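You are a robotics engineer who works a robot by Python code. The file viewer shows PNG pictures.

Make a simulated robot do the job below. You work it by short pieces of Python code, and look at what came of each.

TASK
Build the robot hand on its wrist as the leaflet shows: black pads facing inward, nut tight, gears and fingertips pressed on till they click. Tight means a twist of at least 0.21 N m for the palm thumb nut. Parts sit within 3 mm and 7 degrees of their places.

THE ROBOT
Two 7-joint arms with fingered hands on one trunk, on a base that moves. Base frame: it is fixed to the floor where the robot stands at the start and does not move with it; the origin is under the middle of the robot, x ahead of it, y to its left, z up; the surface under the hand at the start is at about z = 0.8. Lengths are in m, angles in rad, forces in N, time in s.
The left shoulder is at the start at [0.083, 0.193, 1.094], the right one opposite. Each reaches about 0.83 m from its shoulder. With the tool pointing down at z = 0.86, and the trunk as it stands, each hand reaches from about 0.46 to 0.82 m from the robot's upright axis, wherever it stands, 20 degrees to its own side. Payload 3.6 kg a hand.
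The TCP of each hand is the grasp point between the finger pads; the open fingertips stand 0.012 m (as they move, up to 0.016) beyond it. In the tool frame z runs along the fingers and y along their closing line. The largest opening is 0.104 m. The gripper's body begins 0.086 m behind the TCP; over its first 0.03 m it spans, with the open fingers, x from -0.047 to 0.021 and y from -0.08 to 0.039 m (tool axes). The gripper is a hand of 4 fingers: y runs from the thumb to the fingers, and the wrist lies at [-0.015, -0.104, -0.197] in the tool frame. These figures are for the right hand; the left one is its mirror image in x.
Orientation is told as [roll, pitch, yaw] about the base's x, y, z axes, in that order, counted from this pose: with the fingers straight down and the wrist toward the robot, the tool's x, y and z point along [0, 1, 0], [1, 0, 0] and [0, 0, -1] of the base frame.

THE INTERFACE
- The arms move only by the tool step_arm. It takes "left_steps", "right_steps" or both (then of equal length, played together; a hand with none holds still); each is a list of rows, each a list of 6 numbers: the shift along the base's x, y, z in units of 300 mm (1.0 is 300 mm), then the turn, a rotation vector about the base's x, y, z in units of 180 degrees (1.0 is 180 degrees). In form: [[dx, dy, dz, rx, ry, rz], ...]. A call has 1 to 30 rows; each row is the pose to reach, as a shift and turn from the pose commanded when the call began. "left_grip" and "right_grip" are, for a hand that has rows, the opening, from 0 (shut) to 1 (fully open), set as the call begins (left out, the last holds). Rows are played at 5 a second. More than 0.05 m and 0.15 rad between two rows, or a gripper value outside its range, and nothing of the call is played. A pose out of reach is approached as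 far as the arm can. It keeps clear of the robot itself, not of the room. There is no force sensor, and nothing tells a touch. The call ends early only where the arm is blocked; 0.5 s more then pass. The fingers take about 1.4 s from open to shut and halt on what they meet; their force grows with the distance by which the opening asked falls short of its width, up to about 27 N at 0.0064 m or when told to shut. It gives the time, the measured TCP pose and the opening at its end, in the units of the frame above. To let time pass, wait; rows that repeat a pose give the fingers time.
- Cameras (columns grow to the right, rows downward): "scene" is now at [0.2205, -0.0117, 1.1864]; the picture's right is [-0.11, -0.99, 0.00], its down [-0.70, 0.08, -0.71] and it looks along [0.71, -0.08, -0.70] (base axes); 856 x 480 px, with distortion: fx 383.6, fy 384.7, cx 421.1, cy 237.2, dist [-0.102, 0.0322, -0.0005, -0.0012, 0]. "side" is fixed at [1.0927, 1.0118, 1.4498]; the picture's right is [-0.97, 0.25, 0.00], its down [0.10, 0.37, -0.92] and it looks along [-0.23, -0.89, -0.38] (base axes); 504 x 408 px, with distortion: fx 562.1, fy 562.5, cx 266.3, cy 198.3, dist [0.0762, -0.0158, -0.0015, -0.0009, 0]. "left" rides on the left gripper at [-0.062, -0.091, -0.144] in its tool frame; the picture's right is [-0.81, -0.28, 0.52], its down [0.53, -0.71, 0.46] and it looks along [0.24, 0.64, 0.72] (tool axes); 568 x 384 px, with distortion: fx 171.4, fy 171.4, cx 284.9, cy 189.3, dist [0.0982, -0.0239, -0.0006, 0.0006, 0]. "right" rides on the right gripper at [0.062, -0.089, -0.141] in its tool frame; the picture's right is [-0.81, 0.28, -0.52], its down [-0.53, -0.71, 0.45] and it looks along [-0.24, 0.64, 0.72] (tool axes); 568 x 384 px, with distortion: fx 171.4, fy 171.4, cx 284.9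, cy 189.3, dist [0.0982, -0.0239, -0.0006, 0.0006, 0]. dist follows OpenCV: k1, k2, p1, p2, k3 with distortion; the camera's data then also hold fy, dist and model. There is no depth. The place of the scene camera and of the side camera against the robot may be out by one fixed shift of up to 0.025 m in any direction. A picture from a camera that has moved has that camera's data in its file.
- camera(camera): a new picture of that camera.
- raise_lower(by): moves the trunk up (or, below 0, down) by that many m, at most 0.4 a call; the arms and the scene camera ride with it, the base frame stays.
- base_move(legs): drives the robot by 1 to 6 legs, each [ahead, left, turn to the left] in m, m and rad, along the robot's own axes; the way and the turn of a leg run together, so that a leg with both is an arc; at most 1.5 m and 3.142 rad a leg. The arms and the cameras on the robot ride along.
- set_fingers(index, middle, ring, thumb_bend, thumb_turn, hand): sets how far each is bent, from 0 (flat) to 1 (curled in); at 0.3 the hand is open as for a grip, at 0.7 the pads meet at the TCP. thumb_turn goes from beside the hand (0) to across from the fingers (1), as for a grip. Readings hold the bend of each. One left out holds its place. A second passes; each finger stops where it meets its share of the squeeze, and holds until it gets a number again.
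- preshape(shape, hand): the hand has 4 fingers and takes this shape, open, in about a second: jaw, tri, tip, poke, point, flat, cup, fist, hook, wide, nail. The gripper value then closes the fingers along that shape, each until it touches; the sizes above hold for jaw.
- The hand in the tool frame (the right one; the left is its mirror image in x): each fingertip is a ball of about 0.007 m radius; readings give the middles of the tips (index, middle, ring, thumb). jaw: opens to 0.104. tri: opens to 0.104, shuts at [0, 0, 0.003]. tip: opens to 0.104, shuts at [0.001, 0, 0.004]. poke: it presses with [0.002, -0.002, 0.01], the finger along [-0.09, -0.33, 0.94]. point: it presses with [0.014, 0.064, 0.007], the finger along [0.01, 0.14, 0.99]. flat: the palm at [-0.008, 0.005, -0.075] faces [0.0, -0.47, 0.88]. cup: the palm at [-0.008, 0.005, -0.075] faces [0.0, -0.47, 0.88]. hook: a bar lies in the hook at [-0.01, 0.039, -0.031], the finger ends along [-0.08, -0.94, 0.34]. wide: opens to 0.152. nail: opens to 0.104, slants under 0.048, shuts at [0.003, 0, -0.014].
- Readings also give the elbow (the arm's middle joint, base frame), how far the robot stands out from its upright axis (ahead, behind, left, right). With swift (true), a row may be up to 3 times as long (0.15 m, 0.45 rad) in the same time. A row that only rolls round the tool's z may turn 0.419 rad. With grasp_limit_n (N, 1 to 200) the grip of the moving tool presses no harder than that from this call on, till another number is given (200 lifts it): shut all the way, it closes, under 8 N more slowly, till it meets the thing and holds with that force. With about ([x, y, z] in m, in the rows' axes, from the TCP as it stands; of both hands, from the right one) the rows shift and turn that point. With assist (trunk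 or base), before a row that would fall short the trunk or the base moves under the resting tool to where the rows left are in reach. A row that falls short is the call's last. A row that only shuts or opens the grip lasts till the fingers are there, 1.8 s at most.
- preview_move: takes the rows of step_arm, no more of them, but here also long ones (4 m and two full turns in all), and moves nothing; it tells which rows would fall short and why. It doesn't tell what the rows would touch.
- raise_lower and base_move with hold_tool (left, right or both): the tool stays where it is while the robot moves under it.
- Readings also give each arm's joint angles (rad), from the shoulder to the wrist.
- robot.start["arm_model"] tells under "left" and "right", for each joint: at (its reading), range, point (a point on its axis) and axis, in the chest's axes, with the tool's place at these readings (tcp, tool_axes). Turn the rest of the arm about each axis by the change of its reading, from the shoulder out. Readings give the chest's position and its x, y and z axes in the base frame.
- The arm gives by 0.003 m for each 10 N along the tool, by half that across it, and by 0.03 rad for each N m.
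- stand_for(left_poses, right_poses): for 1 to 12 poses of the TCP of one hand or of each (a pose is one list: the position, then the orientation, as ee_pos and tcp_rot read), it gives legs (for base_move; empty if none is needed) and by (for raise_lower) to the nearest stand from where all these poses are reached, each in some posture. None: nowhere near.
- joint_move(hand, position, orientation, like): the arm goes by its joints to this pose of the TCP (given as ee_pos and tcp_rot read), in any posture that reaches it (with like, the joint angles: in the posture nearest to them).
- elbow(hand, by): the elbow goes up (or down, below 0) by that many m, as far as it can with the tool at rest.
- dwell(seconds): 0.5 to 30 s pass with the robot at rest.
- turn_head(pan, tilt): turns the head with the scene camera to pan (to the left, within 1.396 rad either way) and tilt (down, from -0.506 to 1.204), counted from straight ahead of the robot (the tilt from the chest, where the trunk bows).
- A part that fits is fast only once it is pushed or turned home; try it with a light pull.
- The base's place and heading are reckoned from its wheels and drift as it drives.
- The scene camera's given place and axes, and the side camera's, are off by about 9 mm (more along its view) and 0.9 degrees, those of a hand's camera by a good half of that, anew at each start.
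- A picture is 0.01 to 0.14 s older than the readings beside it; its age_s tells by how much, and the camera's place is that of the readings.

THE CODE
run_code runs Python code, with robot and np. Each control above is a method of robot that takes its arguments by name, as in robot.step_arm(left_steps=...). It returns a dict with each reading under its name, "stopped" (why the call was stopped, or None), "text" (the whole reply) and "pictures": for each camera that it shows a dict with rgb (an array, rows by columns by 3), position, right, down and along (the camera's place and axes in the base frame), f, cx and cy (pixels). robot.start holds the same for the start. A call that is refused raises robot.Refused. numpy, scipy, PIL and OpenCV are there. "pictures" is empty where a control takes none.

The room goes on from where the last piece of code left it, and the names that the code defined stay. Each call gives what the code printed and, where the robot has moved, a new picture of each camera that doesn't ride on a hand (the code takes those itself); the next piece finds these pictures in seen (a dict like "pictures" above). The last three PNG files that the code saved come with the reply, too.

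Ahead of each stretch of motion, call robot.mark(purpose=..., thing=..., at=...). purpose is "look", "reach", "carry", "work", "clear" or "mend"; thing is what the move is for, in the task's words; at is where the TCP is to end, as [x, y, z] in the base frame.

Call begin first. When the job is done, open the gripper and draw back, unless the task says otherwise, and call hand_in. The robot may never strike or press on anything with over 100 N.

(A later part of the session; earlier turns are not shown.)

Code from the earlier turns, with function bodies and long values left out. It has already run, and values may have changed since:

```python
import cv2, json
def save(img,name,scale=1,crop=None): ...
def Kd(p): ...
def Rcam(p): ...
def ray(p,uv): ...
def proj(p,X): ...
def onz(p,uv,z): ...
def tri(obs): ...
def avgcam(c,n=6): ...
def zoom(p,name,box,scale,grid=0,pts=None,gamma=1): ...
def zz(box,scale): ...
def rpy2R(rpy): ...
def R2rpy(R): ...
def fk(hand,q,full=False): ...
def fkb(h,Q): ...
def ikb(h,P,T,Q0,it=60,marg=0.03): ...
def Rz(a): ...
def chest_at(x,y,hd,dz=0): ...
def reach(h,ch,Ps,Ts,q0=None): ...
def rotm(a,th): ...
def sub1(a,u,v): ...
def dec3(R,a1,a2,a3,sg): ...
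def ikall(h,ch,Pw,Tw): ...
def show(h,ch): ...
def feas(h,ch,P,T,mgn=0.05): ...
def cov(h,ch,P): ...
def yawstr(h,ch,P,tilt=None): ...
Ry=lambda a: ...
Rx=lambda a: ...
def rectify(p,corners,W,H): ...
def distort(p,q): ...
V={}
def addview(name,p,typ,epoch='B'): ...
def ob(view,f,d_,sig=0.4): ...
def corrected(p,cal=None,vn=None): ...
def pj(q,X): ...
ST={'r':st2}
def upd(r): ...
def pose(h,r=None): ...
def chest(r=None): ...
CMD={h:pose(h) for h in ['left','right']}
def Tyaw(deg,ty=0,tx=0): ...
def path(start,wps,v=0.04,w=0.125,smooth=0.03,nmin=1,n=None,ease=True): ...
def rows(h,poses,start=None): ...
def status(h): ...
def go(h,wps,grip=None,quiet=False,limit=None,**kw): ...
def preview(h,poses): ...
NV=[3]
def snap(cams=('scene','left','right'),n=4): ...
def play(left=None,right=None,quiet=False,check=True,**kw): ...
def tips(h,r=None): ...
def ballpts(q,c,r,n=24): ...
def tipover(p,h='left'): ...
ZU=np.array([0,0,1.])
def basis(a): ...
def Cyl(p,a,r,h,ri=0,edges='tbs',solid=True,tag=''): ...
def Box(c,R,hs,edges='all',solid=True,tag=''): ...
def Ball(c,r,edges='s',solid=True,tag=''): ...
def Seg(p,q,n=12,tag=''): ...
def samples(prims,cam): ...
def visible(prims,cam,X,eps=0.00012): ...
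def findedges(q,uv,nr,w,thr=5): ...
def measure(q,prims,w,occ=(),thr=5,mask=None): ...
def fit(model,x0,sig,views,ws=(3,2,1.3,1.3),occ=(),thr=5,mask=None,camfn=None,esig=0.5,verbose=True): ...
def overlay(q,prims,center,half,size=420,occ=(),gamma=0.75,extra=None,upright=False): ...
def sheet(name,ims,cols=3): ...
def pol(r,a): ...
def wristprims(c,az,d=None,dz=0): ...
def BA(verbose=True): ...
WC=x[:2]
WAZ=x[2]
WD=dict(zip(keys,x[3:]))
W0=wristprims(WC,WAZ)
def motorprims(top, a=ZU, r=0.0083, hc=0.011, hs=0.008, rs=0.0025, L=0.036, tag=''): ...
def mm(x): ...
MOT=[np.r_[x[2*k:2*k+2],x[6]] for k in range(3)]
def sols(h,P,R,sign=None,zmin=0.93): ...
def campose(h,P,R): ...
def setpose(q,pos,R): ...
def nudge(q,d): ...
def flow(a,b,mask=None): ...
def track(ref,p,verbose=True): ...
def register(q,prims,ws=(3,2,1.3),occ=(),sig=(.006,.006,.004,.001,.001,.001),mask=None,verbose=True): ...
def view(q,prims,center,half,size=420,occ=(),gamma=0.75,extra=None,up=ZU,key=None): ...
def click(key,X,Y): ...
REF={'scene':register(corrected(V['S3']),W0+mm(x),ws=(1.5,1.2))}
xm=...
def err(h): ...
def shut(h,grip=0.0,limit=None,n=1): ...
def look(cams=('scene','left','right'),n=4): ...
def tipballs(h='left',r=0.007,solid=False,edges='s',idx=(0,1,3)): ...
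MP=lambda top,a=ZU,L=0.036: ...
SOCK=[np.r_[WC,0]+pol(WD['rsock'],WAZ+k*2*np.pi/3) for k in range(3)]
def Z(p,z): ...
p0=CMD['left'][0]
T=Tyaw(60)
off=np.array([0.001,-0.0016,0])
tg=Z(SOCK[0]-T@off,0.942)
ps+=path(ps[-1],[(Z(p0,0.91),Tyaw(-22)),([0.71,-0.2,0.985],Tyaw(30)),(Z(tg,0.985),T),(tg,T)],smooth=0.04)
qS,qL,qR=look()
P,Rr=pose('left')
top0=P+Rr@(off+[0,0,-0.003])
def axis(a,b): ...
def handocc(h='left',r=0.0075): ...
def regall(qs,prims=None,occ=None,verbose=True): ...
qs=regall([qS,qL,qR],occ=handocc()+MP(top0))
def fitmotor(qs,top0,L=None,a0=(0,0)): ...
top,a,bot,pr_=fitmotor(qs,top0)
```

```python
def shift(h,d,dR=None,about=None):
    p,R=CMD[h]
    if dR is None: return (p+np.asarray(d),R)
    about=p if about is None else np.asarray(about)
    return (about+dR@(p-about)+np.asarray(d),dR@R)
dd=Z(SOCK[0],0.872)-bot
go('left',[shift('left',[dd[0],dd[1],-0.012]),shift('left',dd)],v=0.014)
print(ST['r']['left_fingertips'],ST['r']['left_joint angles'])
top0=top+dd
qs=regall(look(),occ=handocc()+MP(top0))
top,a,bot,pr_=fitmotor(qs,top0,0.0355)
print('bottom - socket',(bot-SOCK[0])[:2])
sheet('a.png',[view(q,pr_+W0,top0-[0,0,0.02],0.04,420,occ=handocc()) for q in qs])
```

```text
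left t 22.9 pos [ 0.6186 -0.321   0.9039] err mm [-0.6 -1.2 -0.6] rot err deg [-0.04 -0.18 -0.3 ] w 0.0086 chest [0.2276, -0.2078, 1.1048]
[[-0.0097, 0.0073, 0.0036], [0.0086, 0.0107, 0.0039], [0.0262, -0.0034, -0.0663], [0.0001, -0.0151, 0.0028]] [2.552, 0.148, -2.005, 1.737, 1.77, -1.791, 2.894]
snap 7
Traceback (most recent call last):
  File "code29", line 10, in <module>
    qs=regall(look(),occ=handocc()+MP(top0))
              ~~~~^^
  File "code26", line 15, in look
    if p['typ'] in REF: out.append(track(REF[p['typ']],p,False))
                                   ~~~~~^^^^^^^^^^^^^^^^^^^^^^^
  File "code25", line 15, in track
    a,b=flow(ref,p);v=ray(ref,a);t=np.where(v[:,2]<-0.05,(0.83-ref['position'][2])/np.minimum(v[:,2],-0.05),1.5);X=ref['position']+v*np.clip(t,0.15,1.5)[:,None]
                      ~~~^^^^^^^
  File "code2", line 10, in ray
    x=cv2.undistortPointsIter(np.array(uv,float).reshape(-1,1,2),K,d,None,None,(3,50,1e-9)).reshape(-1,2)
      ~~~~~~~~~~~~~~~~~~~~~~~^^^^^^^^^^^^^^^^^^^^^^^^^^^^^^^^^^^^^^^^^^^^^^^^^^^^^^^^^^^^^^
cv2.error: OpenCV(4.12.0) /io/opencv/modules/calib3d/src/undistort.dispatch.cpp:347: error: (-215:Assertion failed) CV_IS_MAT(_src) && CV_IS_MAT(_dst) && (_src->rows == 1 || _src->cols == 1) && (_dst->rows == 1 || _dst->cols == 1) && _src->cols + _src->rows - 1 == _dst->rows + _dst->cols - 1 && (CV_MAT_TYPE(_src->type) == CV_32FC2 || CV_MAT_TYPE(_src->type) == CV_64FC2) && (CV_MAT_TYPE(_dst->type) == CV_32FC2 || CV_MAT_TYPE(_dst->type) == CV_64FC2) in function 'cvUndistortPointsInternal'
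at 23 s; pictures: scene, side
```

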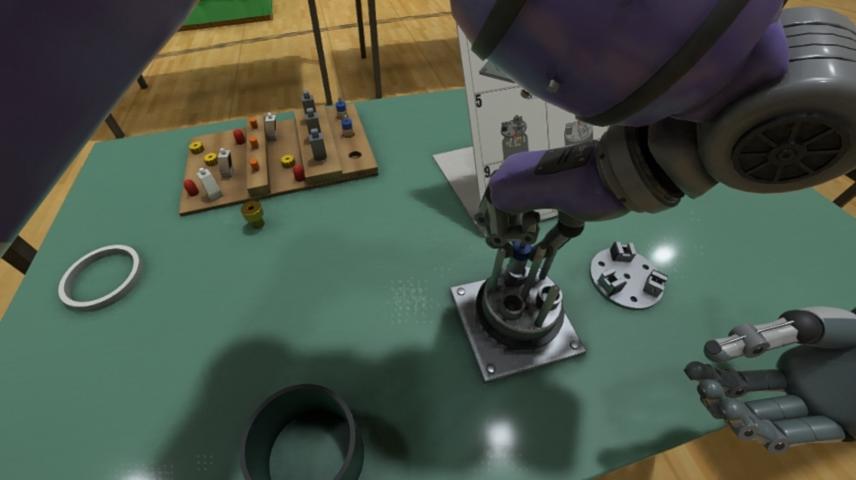

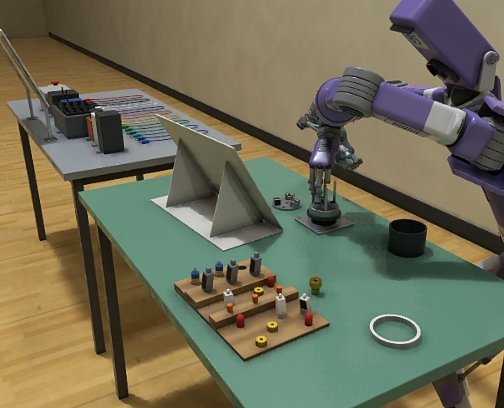

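```python
def lcn(p):
    g=np.log(cv2.cvtColor(p['rgb'],cv2.COLOR_RGB2GRAY).astype(np.float32)+15);g=g-cv2.GaussianBlur(g,(0,0),4)
    return np.clip(128+g*220,0,255).astype(np.uint8)
def flow(a,b,mask=None):
    ga,gb=lcn(a),lcn(b)
    p0=cv2.goodFeaturesToTrack(ga,600,0.02,7,mask=mask)
    kw=dict(winSize=(13,13),maxLevel=1,criteria=(3,40,0.003))
    p1,s_,e=cv2.calcOpticalFlowPyrLK(ga,gb,p0,None,**kw);p2,s2,e2=cv2.calcOpticalFlowPyrLK(gb,ga,p1,None,**kw)
    k=(s_[:,0]==1)&(e[:,0]<9)&(np.linalg.norm(p2-p0,axis=2)[:,0]<0.15)
    if a['typ']=='right': k&=(p0[:,0,0]<270)|((p0[:,0,1]<120)&(p0[:,0,0]<500))
    return p0[k,0].astype(float),p1[k,0].astype(float)
def look(cams=('scene','left','right'),n=4):
    out=[]
    for p in snap(cams,n):
        q=corrected(p)
        if p['typ'] in REF:
            try: q=track(REF[p['typ']],p,False)
            except Exception as e: print('track failed',p['name'])
        out.append(q)
    return out
qs=regall(look(),occ=handocc()+MP(top0))
top,a,bot,pr_=fitmotor(qs,top0,0.0355)
print('bottom - socket',(bot-SOCK[0])[:2])
sheet('a.png',[view(q,pr_+W0,top0-[0,0,0.02],0.04,420,occ=handocc()) for q in qs])
```

```text
snap 8
S8 reg shift [ 0.11 -0.21]; L8 reg shift [ 0.14 -2.13]; R8 reg shift [-0.01  0.01]; 
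fit: [('S8', 100, 0.35), ('L8', 88, 0.42), ('R8', 53, 0.27)]
top [ 0.6168 -0.3204  0.9071] tilt deg [-0.4  0.6] L 0.0354 bottom [ 0.6171 -0.3207  0.8717] sd [0.0001 0.0001 0.0002 0.0053 0.0064 0.0002]
bottom - socket [-0.0006  0.0023]
at 23 s; pictures: a.png
```

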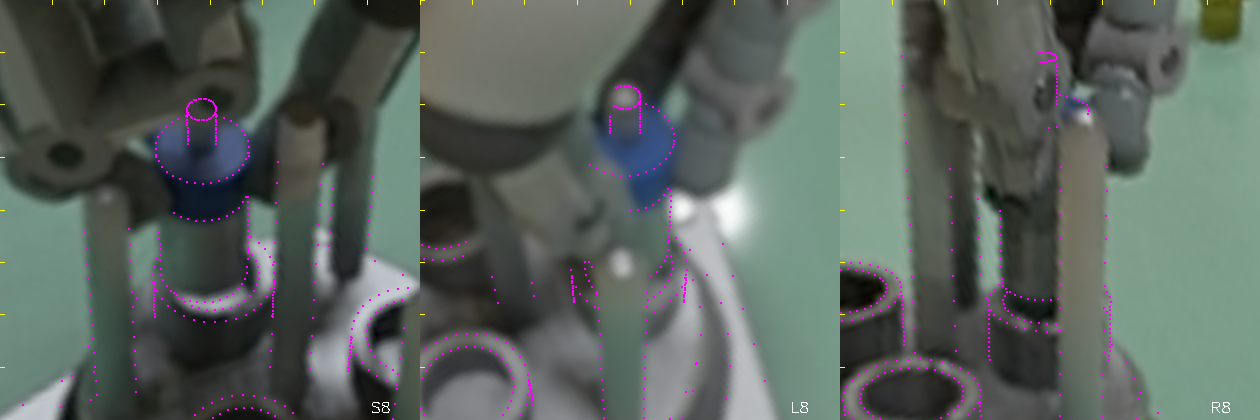

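```python
ims=[]
for n in ['S6','S8']:
    q=track(REF['scene'],V[n]);tp=tips('left',V[n]['st'])
    ims.append(view(q,[Ball(c,0.007,solid=False) for c in tp[[0,1,3]]]+[m for m in W0 if m['tag'] in('sock0','rod0','stud','rod2')],np.r_[SOCK[0][:2],0.91],0.05,620,gamma=0.55))
for n in ['R6','R8']:
    q=track(REF['right'],V[n]);tp=tips('left',V[n]['st'])
    ims.append(view(q,[Ball(c,0.007,solid=False) for c in tp[[0,1,3]]]+[m for m in W0 if m['tag'] in('sock0','rod0','stud','rod2')],np.r_[SOCK[0][:2],0.91],0.05,620,gamma=0.55))
sheet('a.png',ims,2)
sheet('b.png',[zoom(V[n],None,(250,185,350,285),6,10,gamma=0.7) for n in ['L6','L8']],2)
for n in ['L6','L8']:
    s_=V[n]['st'];print(s_['left_ee_pos'],s_['left_tcp_rot'],V[n]['position'],s_['left_bend'])
```

```text
track S6 142 shift px [-0.14 -0.98]
track S8 104 shift px [-0.26 -0.89]
track R6 51 shift px [ 0.43 -0.05]
track R8 59 shift px [ 0.18 -0.08]
[0.6205, -0.3237, 0.9414] [-0.005, -0.001, 1.044] [ 0.6266 -0.434   1.0857] [0.69, 0.68, 1.0, 0.63, 1.0]
[0.6186, -0.321, 0.9039] [-0.003, -0.001, 1.042] [ 0.6264 -0.4293  1.0481] [0.7, 0.68, 1.0, 0.64, 1.0]
at 23 s; pictures: a.png, b.png
```

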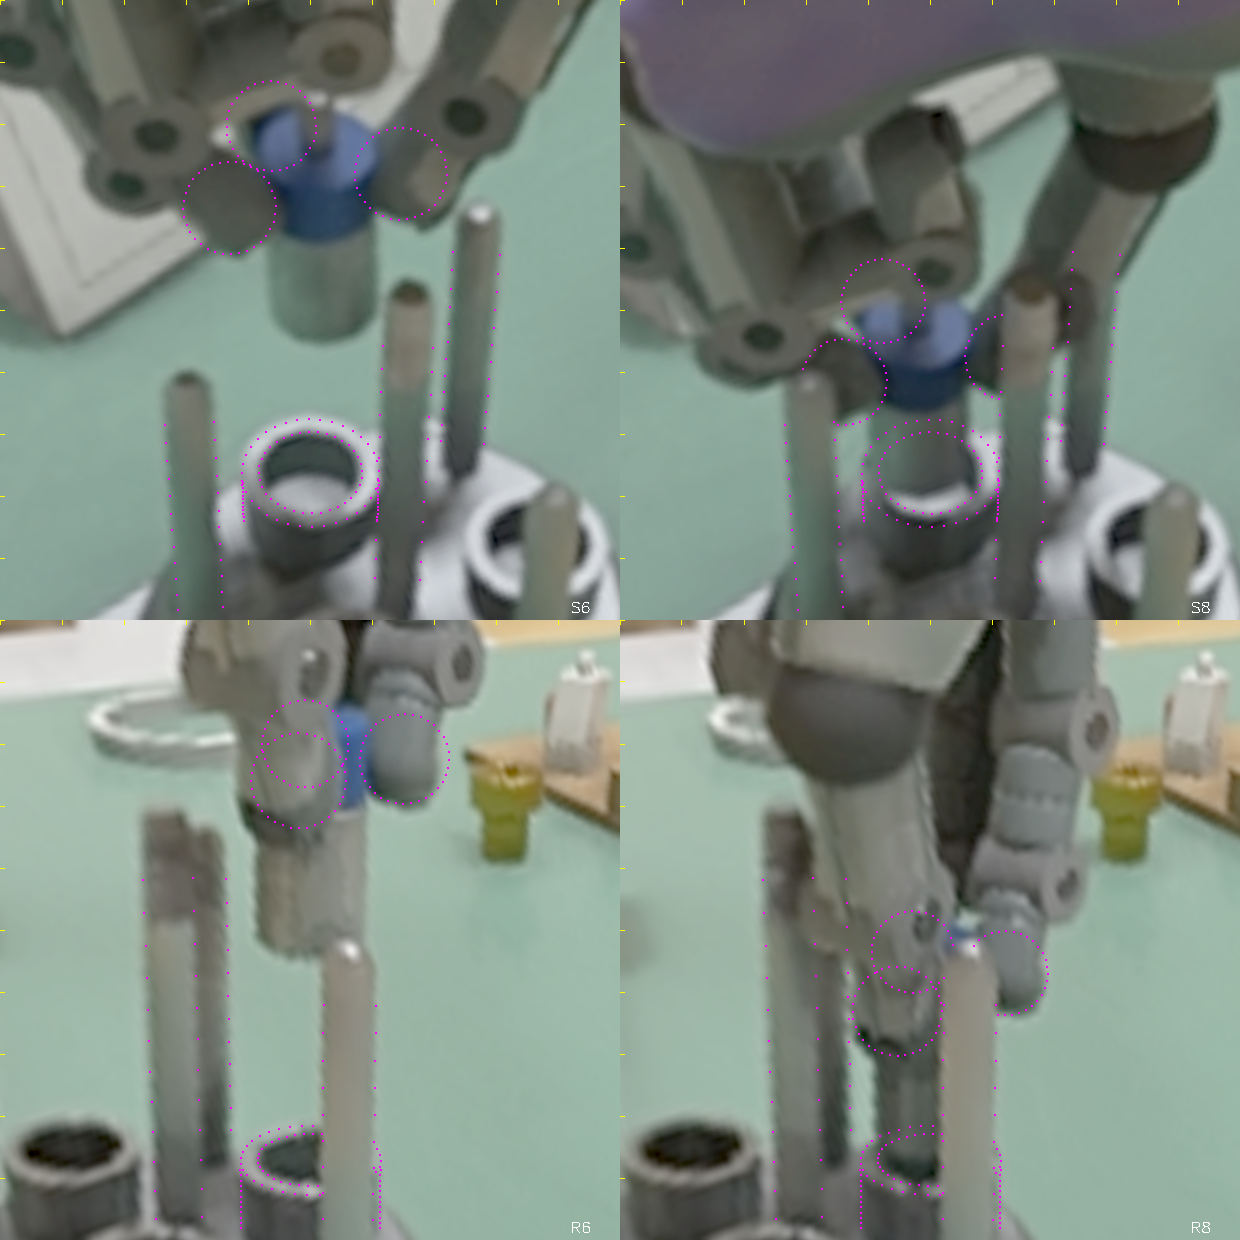

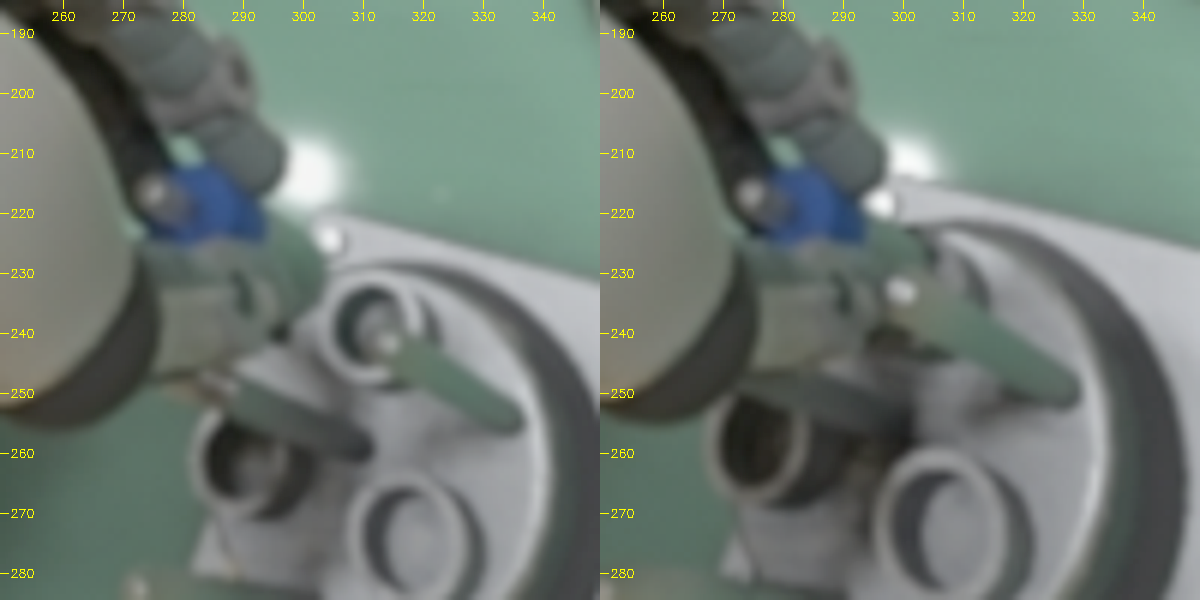

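```python
dd=Z(SOCK[0],0.8705)-bot
go('left',[shift('left',dd)],nmin=2)
top0=top+dd
qs=regall(look(),occ=handocc()+MP(top0))
top,a,bot,pr_=fitmotor(qs,top0,0.0355)
print('bottom - socket',(bot-SOCK[0])[:2],ST['r']['left_joint angles'],V['L%d'%(NV[0]-1)]['position'])
sheet('a.png',[view(q,pr_+W0,top0-[0,0,0.025],0.03,420,occ=handocc()) for q in qs])
```

```text
left t 23.6 pos [ 0.6188 -0.3226  0.9038] err mm [-1.  -0.6  0.5] rot err deg [-0.04 -0.18 -0.3 ] w 0.0086 chest [0.2276, -0.2079, 1.1048]
snap 9
S9 reg shift [ 0.05 -0.21]; L9 reg shift [-0.4  -1.51]; R9 reg shift [-0.02 -0.01]; 
fit: [('S9', 120, 0.26), ('L9', 89, 0.33), ('R9', 45, 0.5)]
top [ 0.6165 -0.3232  0.9058] tilt deg [-1.  1.] L 0.0354 bottom [ 0.6172 -0.3238  0.8705] sd [0.0001 0.0001 0.0002 0.0058 0.0047 0.0002]
bottom - socket [-0.0005 -0.0008] [2.546, 0.14, -2.005, 1.724, 1.768, -1.791, 2.892] [ 0.6257 -0.4324  1.0472]
at 24 s; pictures: scene, side, a.png
```

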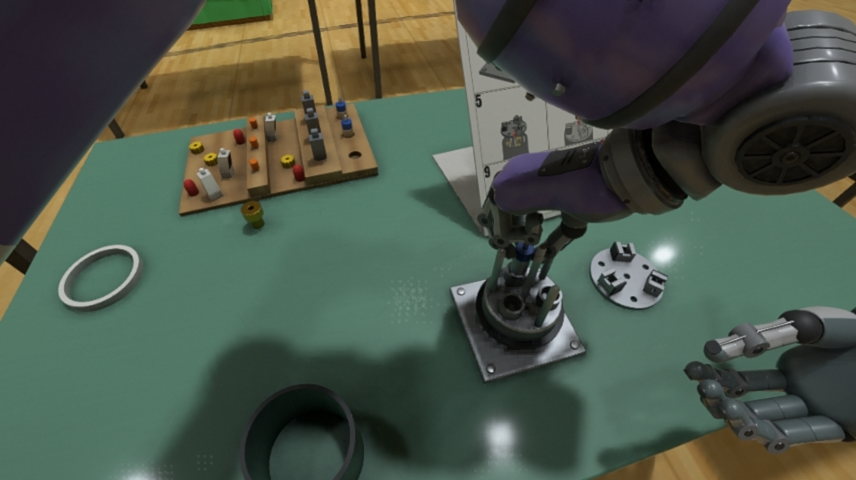

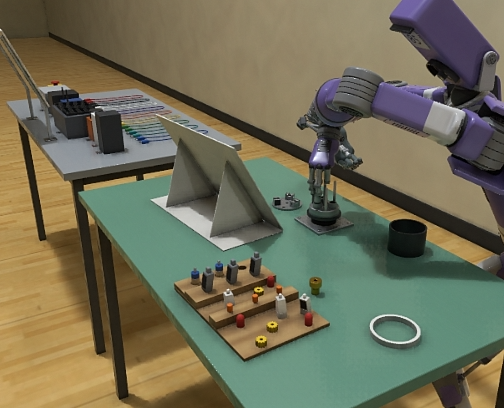

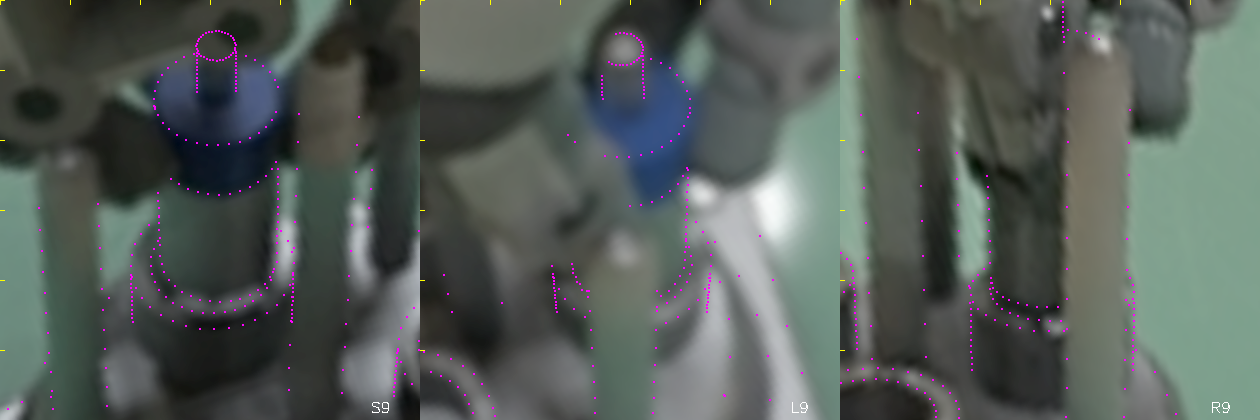

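```python
robot.mark(purpose='carry',thing='first motor',at=list(CMD['left'][0]-[0,0,0.013]))
dd=np.array([0.0005,0.0006,-0.008])
go('left',[shift('left',[dd[0],dd[1],-0.001]),shift('left',dd)],v=0.002,ease=False)
print(ST['r']['left_fingertips'])
top0=top+dd
qs=regall(look(),occ=handocc()+MP(top0))
top,a,bot,pr_=fitmotor(qs,top0,0.0355)
print('bottom - socket',(bot-SOCK[0])[:2],ST['r']['left_joint angles'],V['L%d'%(NV[0]-1)]['position'])
sheet('a.png',[view(q,pr_+W0,top0-[0,0,0.015],0.035,420,occ=handocc()) for q in qs])
```

```text
left t 25.2 pos [ 0.6199 -0.3224  0.8959] err mm [-0.4 -1.   0.6] rot err deg [-0.04 -0.18 -0.3 ] w 0.0085 chest [0.2275, -0.2078, 1.1048]
[[-0.0097, 0.0073, 0.0036], [0.0084, 0.0112, 0.0031], [0.0262, -0.0034, -0.0663], [-0.0009, -0.0152, 0.0031]]
snap 10
S10 reg shift [ 0.1  -0.24]; L10 reg shift [ 0.4  -1.59]; R10 reg shift [-0.02  0.03]; 
fit: [('S10', 95, 0.22), ('L10', 84, 0.33), ('R10', 23, 0.23)]
top [ 0.6183 -0.3223  0.8974] tilt deg [-4.4  3.4] L 0.0355 bottom [ 0.621  -0.3244  0.862 ] sd [0.0001 0.0001 0.0002 0.0055 0.0058 0.0002]
bottom - socket [ 0.0033 -0.0014] [2.532, 0.141, -2.014, 1.724, 1.756, -1.782, 2.896] [ 0.6279 -0.432   1.0401]
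at 25 s; pictures: scene, side, a.png
```

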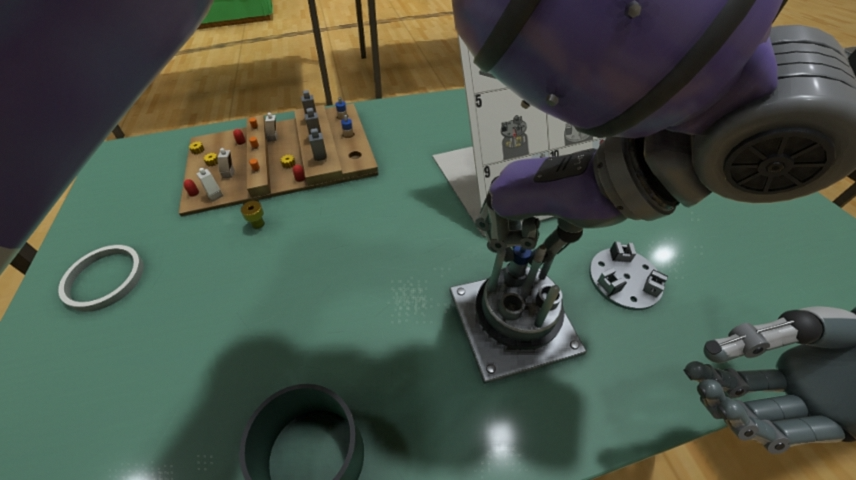

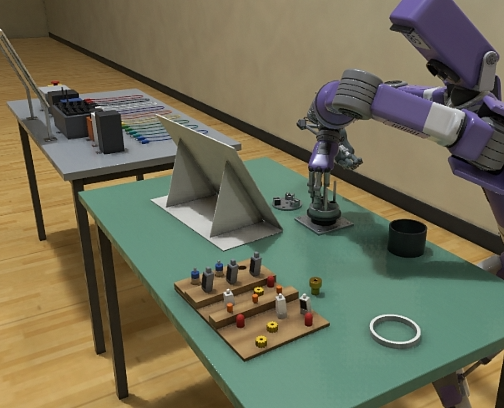

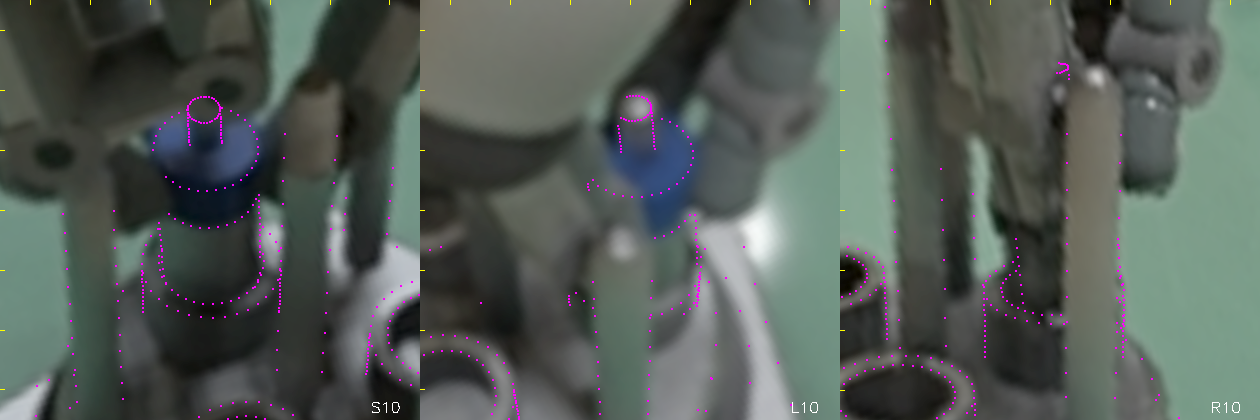

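```python
go('left',[shift('left',[0,0,-0.0058])],v=0.003,ease=False)
robot.mark(purpose='clear',thing='first motor',at=list(CMD['left'][0]+[0,0,0.055]))
shut('left',0.235)
p0,T0=CMD['left']
go('left',[(p0+[0,0,0.058],T0)],v=0.018,quiet=True)
T=Tyaw(-25);tg=MOT[1]+[0.0005,0,0.028]+T@[0,0.0012,0]
robot.mark(purpose='reach',thing='second motor',at=list(tg))
go('left',[([0.69,-0.22,0.98],Tyaw(35)),([0.86,-0.11,0.93],Tyaw(-15)),(tg+[0,0,0.02],T),(tg,T)],grip=0.34,smooth=0.05)
print(ST['r']['left_joint angles'])
qS,qL,qR=look()
qS,qR=regall([qS,qR])
m0=Z(SOCK[0],0.8905)
xm0,_=fit(lambda y:MP(y,L=0.02),m0,[.001,.001,.003],[qS,qR],occ=W0);print('seated',xm0,xm0-m0)
xm,_=fit(lambda y:MP(y,L=0.027),MOT[1],[.002,.002,.0005],[qL],occ=handocc());print('by left cam',xm-MOT[1])
sheet('a.png',[view(q,MP(xm0,L=0.02),m0,0.05,420,occ=W0) for q in (qS,qR)]+[view(qL,MP(xm,L=0.027)+tipballs(),xm,0.04)])
```

```text
left t 25.9 pos [ 0.6206 -0.3221  0.8912] err mm [ 0.3 -0.7  1.7] rot err deg [-0.04 -0.18 -0.3 ] w 0.0088 chest [0.2274, -0.2077, 1.1049]
left t 27.4 pos [ 0.6205 -0.3229  0.8922] err mm [ 0.2 -1.5  2.7] rot err deg [ 0.04 -0.16 -0.3 ] w 0.0238 chest [0.2272, -0.2079, 1.1049]
[[-0.0094, 0.0187, 0.0043], [0.0077, 0.0194, 0.0035], [0.0249, -0.0076, -0.0528], [-0.0002, -0.0207, 0.0027]] [0.6, 0.61, 0.93, 0.61, 1.0]
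left t 32.2 pos [ 0.9293 -0.0893  0.8723] err mm [-0.9 -0.5  0.2] rot err deg [-0.41 -0.06 -0.33] w 0.0338 chest [0.2262, -0.2069, 1.1063]
[2.304, 0.991, -1.927, 1.229, 1.578, -0.754, 0.257]
snap 11
S11 reg shift [ 0.03 -0.05]; R11 reg shift [-0.01 -0.02]; 
fit: [('S11', 157, 0.32), ('R11', 95, 0.16)]
seated [ 0.6177 -0.323   0.8896] [ 0.0001  0.     -0.0009]
fit: [('L11', 142, 0.36)]
by left cam [ 0.0003 -0.0003 -0.    ]
at 32 s; pictures: scene, side, a.png
```

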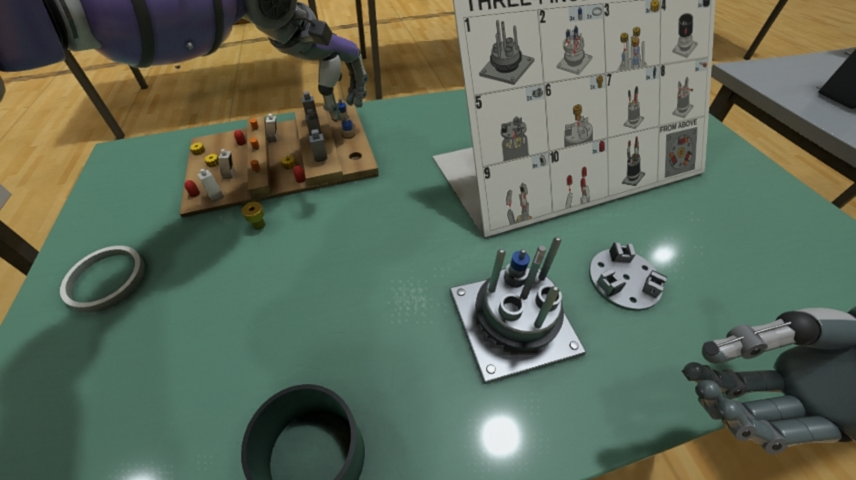

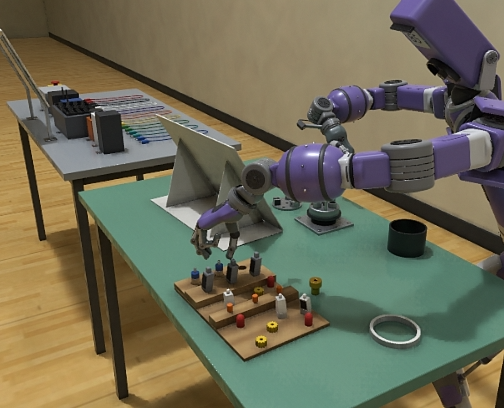

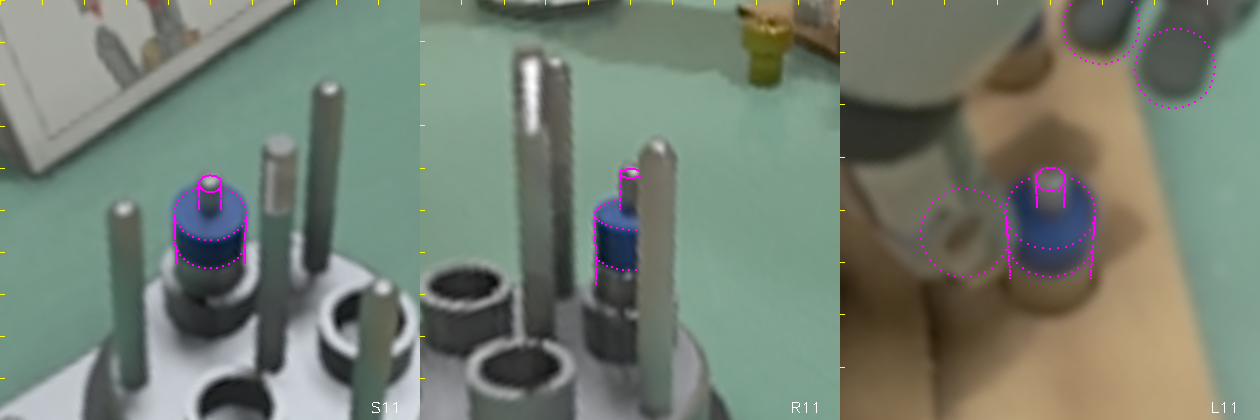

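```python
T=Tyaw(-25);tg=np.r_[xm[:2],0.8425]+T@[0,0.0012,0]-0.5*err('left')
robot.mark(purpose='reach',thing='second motor',at=list(tg))
off=np.array([0.001,-0.0016,0])
def carry_motor(p0,k,yaw,z=0.927):
    T=Tyaw(yaw);tg=Z(SOCK[k]-T@off,z)
    ps=path((p0,Tyaw(-25)),[(Z(p0,0.86),Tyaw(-25))],v=0.01,ease=False)
    ps+=path(ps[-1],[(Z(p0,0.915),Tyaw(-25)),([0.76,-0.14,0.97],Tyaw(-25+(yaw+25)*0.35)),([0.62,-0.25,0.99],Tyaw(-25+(yaw+25)*0.8)),(Z(tg,0.98),T),(tg,T)],smooth=0.04,w=0.135)
    return ps
ps=carry_motor(tg,1,-180)
print(len(ps),preview('left',[(tg,T)]+ps)['text'][:300])
go('left',[(tg,T)],v=0.015)
shut('left',0.0,10)
robot.mark(purpose='carry',thing='second motor',at=list(Z(ps[-1][0],0.893)))
play(left=ps)
print(ST['r']['left_fingertips'],ST['r']['left_joint angles'])
P,Rr=pose('left');top0=P+Rr@(off+[0,0,-0.0015])
W1=W0+MP(xm0,L=0.02)
def regall(qs,prims=None,occ=None,verbose=True):
    occ=handocc() if occ is None else occ;out=[];prims=prims or W1
    for q in qs:
        if q['typ']=='left': q2=register(q,prims,ws=(3.5,2.5,1.5,1.2),occ=occ,sig=(.003,.003,.003,.002,.002,.002),verbose=False)
        else: q2=register(q,prims,ws=(2,1.3),occ=occ,sig=(.001,.001,.001,.0005,.0005,.0005),verbose=False)
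        c=np.r_[WC,0.9]
        if verbose: print(q['name'],'reg shift',(pj(q2,c)-pj(q,c)).round(2),((q2['position']-q['position'])*1000).round(1) if q['typ']=='left' else '',end='; ')
        out.append(q2)
    if verbose: print()
    return out
qs=regall(look(),occ=handocc()+MP(top0))
top,a,bot,pr_=fitmotor(qs,top0,0.0355)
print('bottom - socket',(bot-SOCK[1])[:2])
sheet('a.png',[view(q,pr_+W1,top0-[0,0,0.025],0.045,420,occ=handocc()) for q in qs])
```

```text
26 every row is in reach
left fingertips at the last pose, as now bent (base frame): [[0.551, -0.304, 0.923], [0.55, -0.321, 0.923], [0.582, -0.338, 0.982], [0.6, -0.313, 0.924]]
left t 33.1 pos [ 0.9274 -0.0901  0.8421] err mm [-3.  -1.2 -0.3] rot err deg [-0.41 -0.06 -0.21] w 0.0338 chest [0.2265, -0.2068, 1.1073]
left t 34.8 pos [ 0.9273 -0.0901  0.8421] err mm [-3.1 -1.2 -0.3] rot err deg [-0.3  -0.11 -0.21] w 0.0097 chest [0.2265, -0.2068, 1.1073]
[[-0.0089, 0.0073, 0.0049], [0.0091, 0.014, 0.004], [0.0244, -0.0069, -0.0605], [-0.0004, -0.0116, 0.0026]] [0.7, 0.65, 0.98, 0.65, 1.0]
left t 40.5 pos [ 0.5764 -0.313   0.9293] err mm [ 0.8 -0.5  2.3] rot err deg [0.11 0.23 0.02] w 0.0087 chest [0.2266, -0.2068, 1.1078]
[[-0.0094, 0.0059, 0.0028], [0.0087, 0.0135, 0.0045], [0.0253, -0.0048, -0.0662], [0.0002, -0.0131, 0.002]] [2.258, 0.483, -1.644, 1.574, 2.32, -1.602, -1.641]
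snap 12
S12 reg shift [-0.06 -0.02] ; L12 reg shift [-0.76 -1.19] [ 0.6 -0.6 -2.3]; R12 reg shift [ 0.06 -0.04] ; 
fit: [('S12', 21, 0.36), ('L12', 82, 0.28), ('R12', 115, 0.38)]
top [ 0.5779 -0.3144  0.9293] tilt deg [3.8 2.9] L 0.0355 bottom [ 0.5755 -0.3162  0.8939] sd [0.0001 0.0001 0.0001 0.0058 0.007  0.0002]
bottom - socket [-0.0017 -0.0027]
at 40 s; pictures: scene, side, a.png
```

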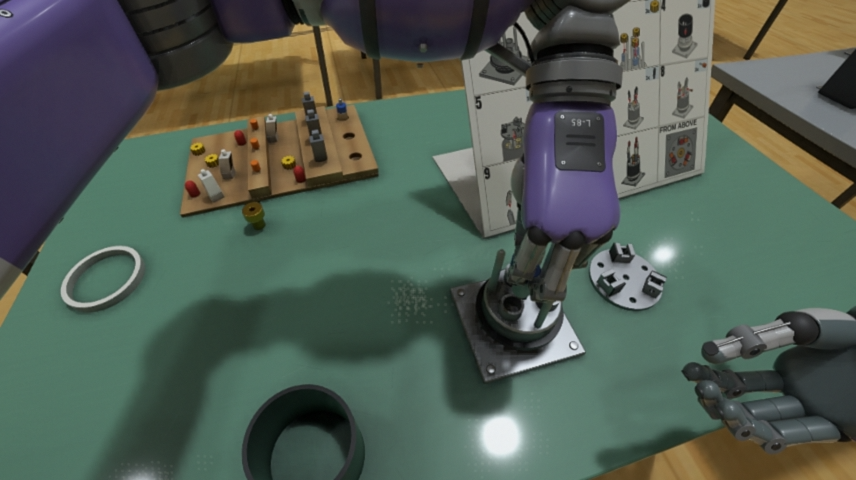

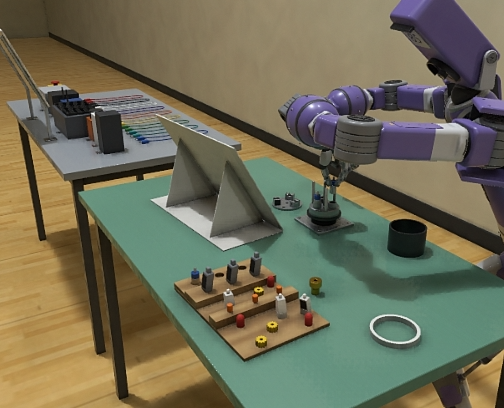

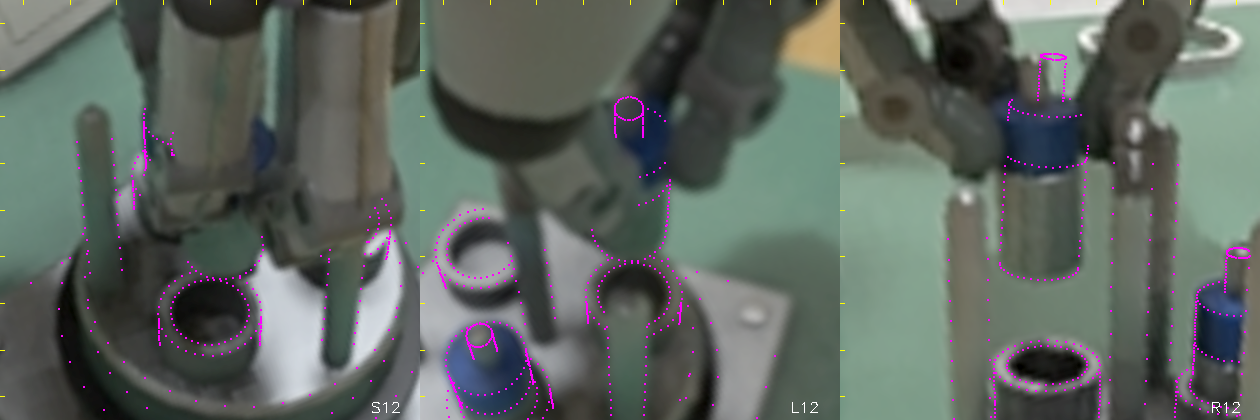

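```python
def circ(h='left'):
    f=np.array(ST['r'][h+'_fingertips'])[[0,1,3]];A=2*(f[1:,:2]-f[0,:2]);b=(f[1:,:2]**2).sum(1)-(f[0,:2]**2).sum()
    c=np.linalg.solve(A,b);return np.r_[c,0],np.linalg.norm(f[0,:2]-c)
c,rad=circ();print(c,rad)
top0=P+Rr@(c+[0,0,-0.0015])+[0,0,-0.0015]
def fitmotor(qs,top0,L=0.0355,a0=(0,0),ws=(1.8,1.3,1.0),st=0.02,body='sb'):
    f=lambda y:(lambda pr:[pr[0],dict(pr[1],e=body),pr[2]])(MP(y[:3],axis(y[3],y[4]),L))
    y,sd=fit(f,np.r_[top0,a0],[.001,.001,.001,st,st],qs,occ=handocc()+W1,ws=ws)
    a=axis(y[3],y[4]);bot=y[:3]-a*L;print('top',y[:3],'tilt deg',np.degrees(y[3:5]).round(1),'bottom',bot,'sd',sd.round(4))
    return y[:3],a,bot,f(y)
top,a,bot,pr_=fitmotor(qs,top0)
print(top0,'bottom - socket',(bot-SOCK[1])[:2])
sheet('a.png',[view(q,pr_+W1,top0-[0,0,0.022],0.036,420,occ=handocc(),gamma=0.55) for q in qs]+[view(q,None,top0-[0,0,0.022],0.036,420,gamma=0.55) for q in qs])
```

```text
[0.0035 0.0005 0.    ] 0.013997127408238186
fit: [('S12', 15, 0.48), ('L12', 76, 0.46), ('R12', 144, 0.29)]
top [ 0.5753 -0.317   0.9296] tilt deg [-1.2 -1.6] bottom [ 0.576  -0.316   0.8942] sd [0.0001 0.0002 0.0001 0.0049 0.0067]
[ 0.5759 -0.3165  0.9293] bottom - socket [-0.0012 -0.0025]
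at 40 s; pictures: a.png
```

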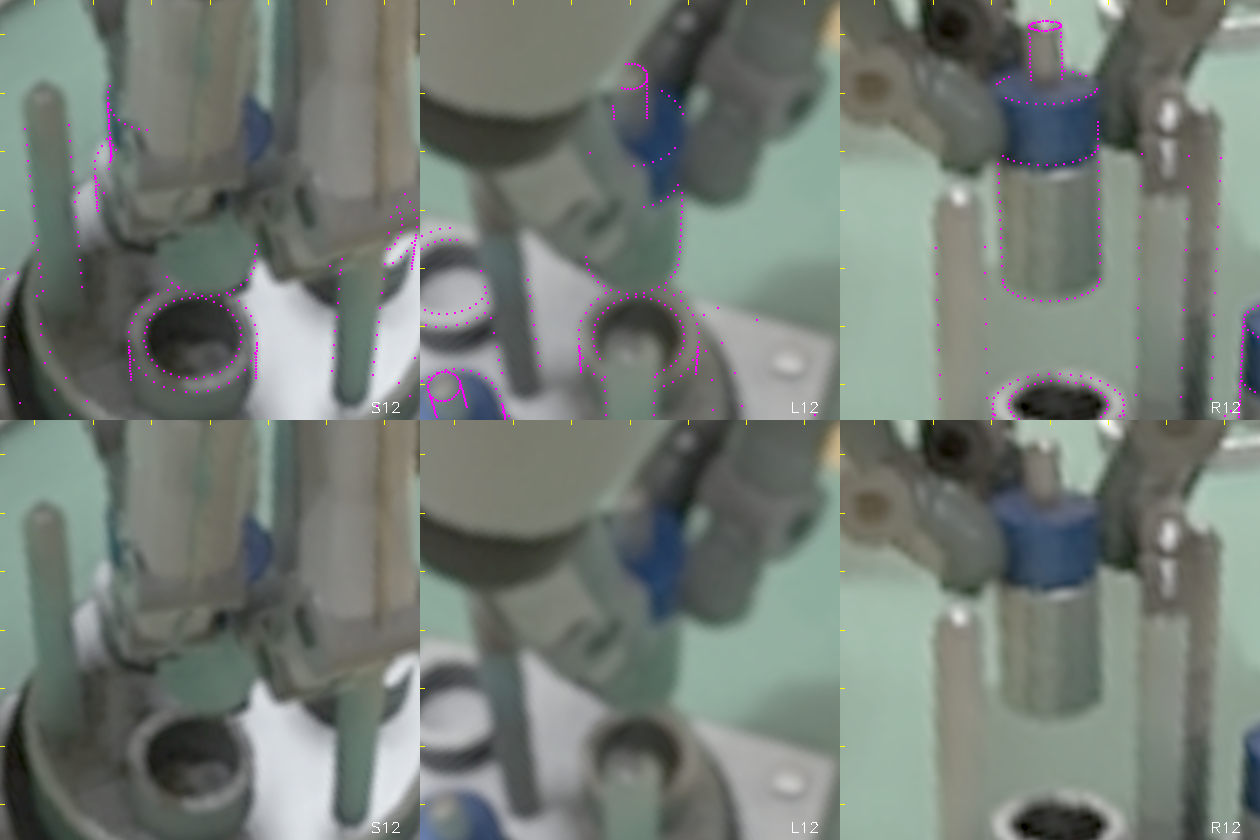

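```python
def align(a,b):
    v=np.cross(a,b);s=np.linalg.norm(v);return np.eye(3) if s<1e-9 else rotm(v/s,np.arctan2(s,a@b))
dR=Rz(np.radians(-6))@align(a,ZU);dd=Z(SOCK[1],0.8715)-bot
go('left',[shift('left',[dd[0],dd[1],-0.006],dR,bot),shift('left',dd,dR,bot)],v=0.008,w=0.06)
top0=bot+dd+[0,0,0.0355]
qs=regall(look(),occ=handocc()+MP(top0))
top,a,bot,pr_=fitmotor(qs,top0)
print('bottom - socket',(bot-SOCK[1])[:2],ST['r']['left_fingertips'])
sheet('a.png',[view(q,pr_+W1,top0-[0,0,0.018],0.036,420,occ=handocc(),gamma=0.55) for q in qs])
```

```text
left t 41.7 pos [ 0.5755 -0.3096  0.9038] err mm [-2.5 -0.4 -0.4] rot err deg [-0.11  0.24 -0.14] w 0.0085 chest [0.2256, -0.2079, 1.1075]
snap 13
S13 reg shift [ 0.03 -0.12] ; L13 reg shift [ 0.53 -1.19] [-0.2 -1.  -0.9]; R13 reg shift [-0.    0.02] ; 
fit: [('S13', 7, 0.11), ('L13', 64, 0.54), ('R13', 145, 0.31)]
top [ 0.5758 -0.3145  0.9055] tilt deg [0.  0.1] bottom [ 0.5758 -0.3146  0.87  ] sd [0.0001 0.0002 0.0001 0.0055 0.0094]
bottom - socket [-0.0014 -0.0011] [[-0.0094, 0.0059, 0.0028], [0.0087, 0.0135, 0.0045], [0.0253, -0.0048, -0.0662], [0.0002, -0.0131, 0.002]]
at 42 s; pictures: scene, side, a.png
```

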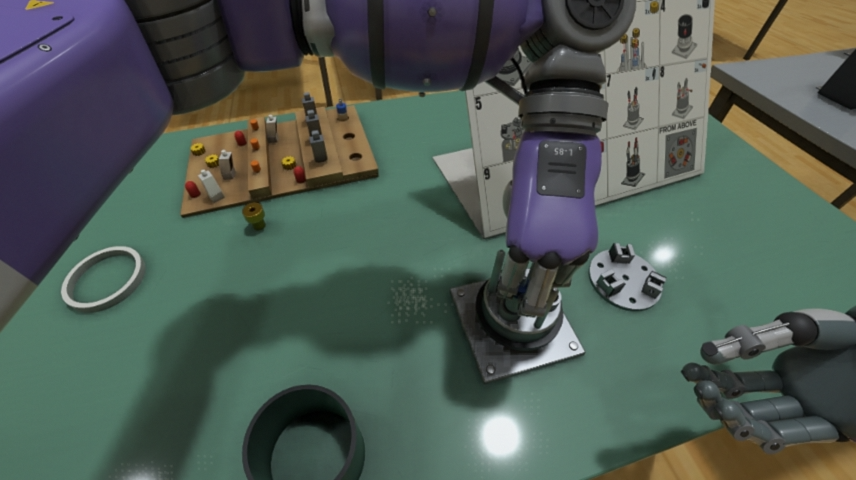

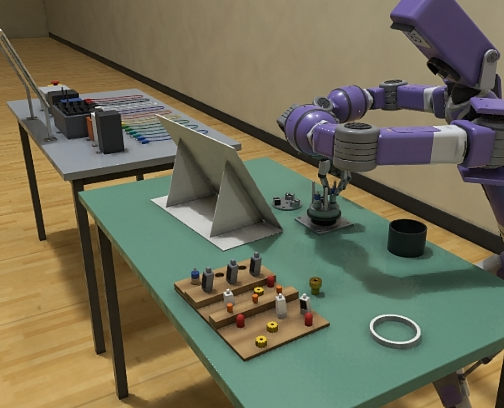

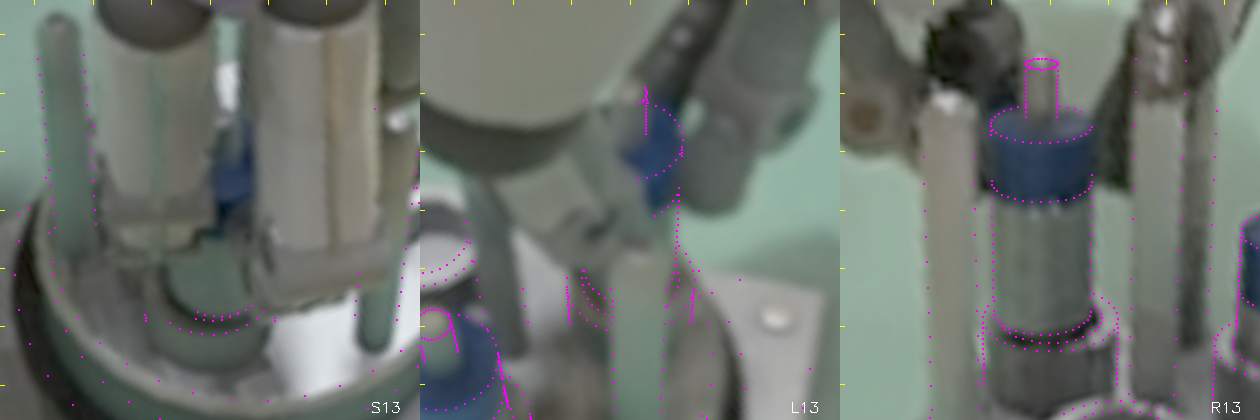

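```python
dd=Z(SOCK[1],0.8590)-bot
ps=[shift('left',[dd[0],dd[1],0])]*2
ps+=path(ps[-1],[shift('left',dd)],v=0.0025,ease=False)
play(left=ps)
top0=bot+dd+[0,0,0.0355]
qs=regall(look(),occ=handocc()+MP(top0))
top,a,bot,pr_=fitmotor(qs,top0,body='s')
print('top - socket',(top-SOCK[1])[:2],ST['r']['left_fingertips'])
sheet('a.png',[view(q,pr_+W1,top0-[0,0,0.01],0.036,420,occ=handocc(),gamma=0.55) for q in qs])
```

```text
left t 43.5 pos [ 0.5785 -0.3087  0.8976] err mm [-0.9 -0.7  4.3] rot err deg [-0.3   0.09 -0.08] w 0.0086 chest [0.2262, -0.2074, 1.109]
snap 14
S14 reg shift [ 0.14 -0.15] ; L14 reg shift [ 1.19 -0.92] [ 0.2 -0.5  0.6]; R14 reg shift [-0.16 -0.38] ; 
fit: [('S14', 0, None), ('L14', 33, 0.27), ('R14', 82, 0.26)]
top [ 0.5777 -0.3144  0.8942] tilt deg [-1.6  0.3] bottom [ 0.5787 -0.3146  0.8587] sd [0.0002 0.0003 0.0002 0.0096 0.0124]
top - socket [ 0.0004 -0.0009] [[-0.0096, 0.0064, 0.0044], [0.0099, 0.0128, 0.0021], [0.0253, -0.0048, -0.0662], [-0.0011, -0.012, 0.0033]]
at 44 s; pictures: scene, side, a.png
```

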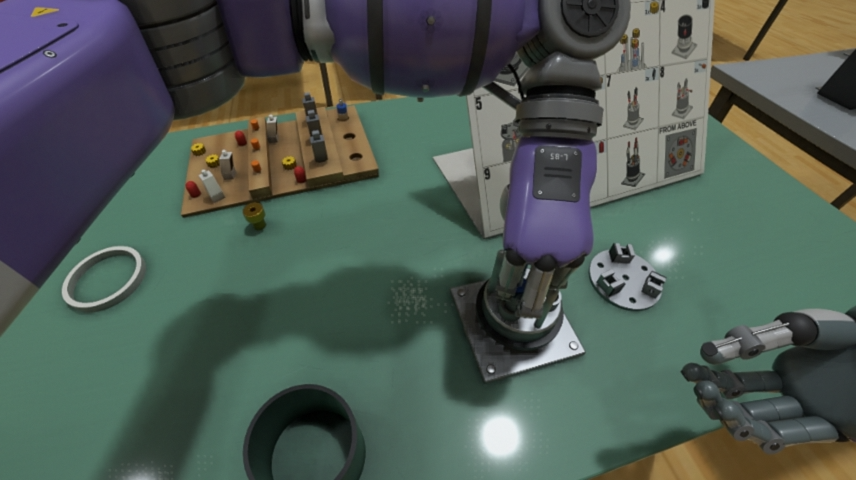

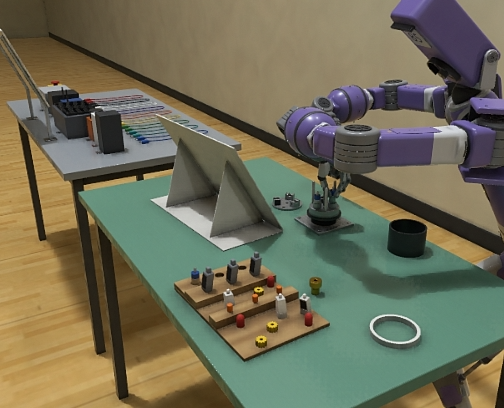

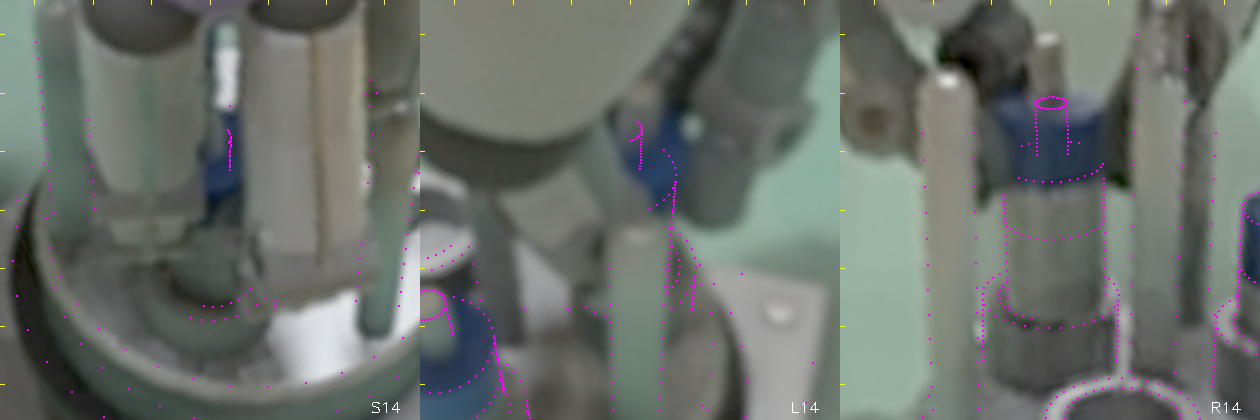

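```python
top0=Z(SOCK[1],0.868+0.0355)+[0.0005,0,0]
top,a,bot,pr_=fitmotor(qs,top0,st=0.04)
print('bot - socket',(bot-SOCK[1])[:2])
sk=[m for m in W0 if m['tag']=='sock1']
sheet('a.png',[view(q,pr_+sk,Z(SOCK[1],0.88),0.028,420,occ=handocc()+W0,gamma=0.5) for q in qs]+[view(q,None,Z(SOCK[1],0.88),0.028,420,gamma=0.5) for q in qs])
```

```text
fit: [('S14', 7, 0.2), ('L14', 64, 0.28), ('R14', 140, 0.27)]
top [ 0.5771 -0.3122  0.903 ] tilt deg [-2.2  4.1] bottom [ 0.5785 -0.3148  0.8676] sd [0.0001 0.0002 0.0001 0.0054 0.0091]
bot - socket [ 0.0013 -0.0013]
at 44 s; pictures: a.png
```

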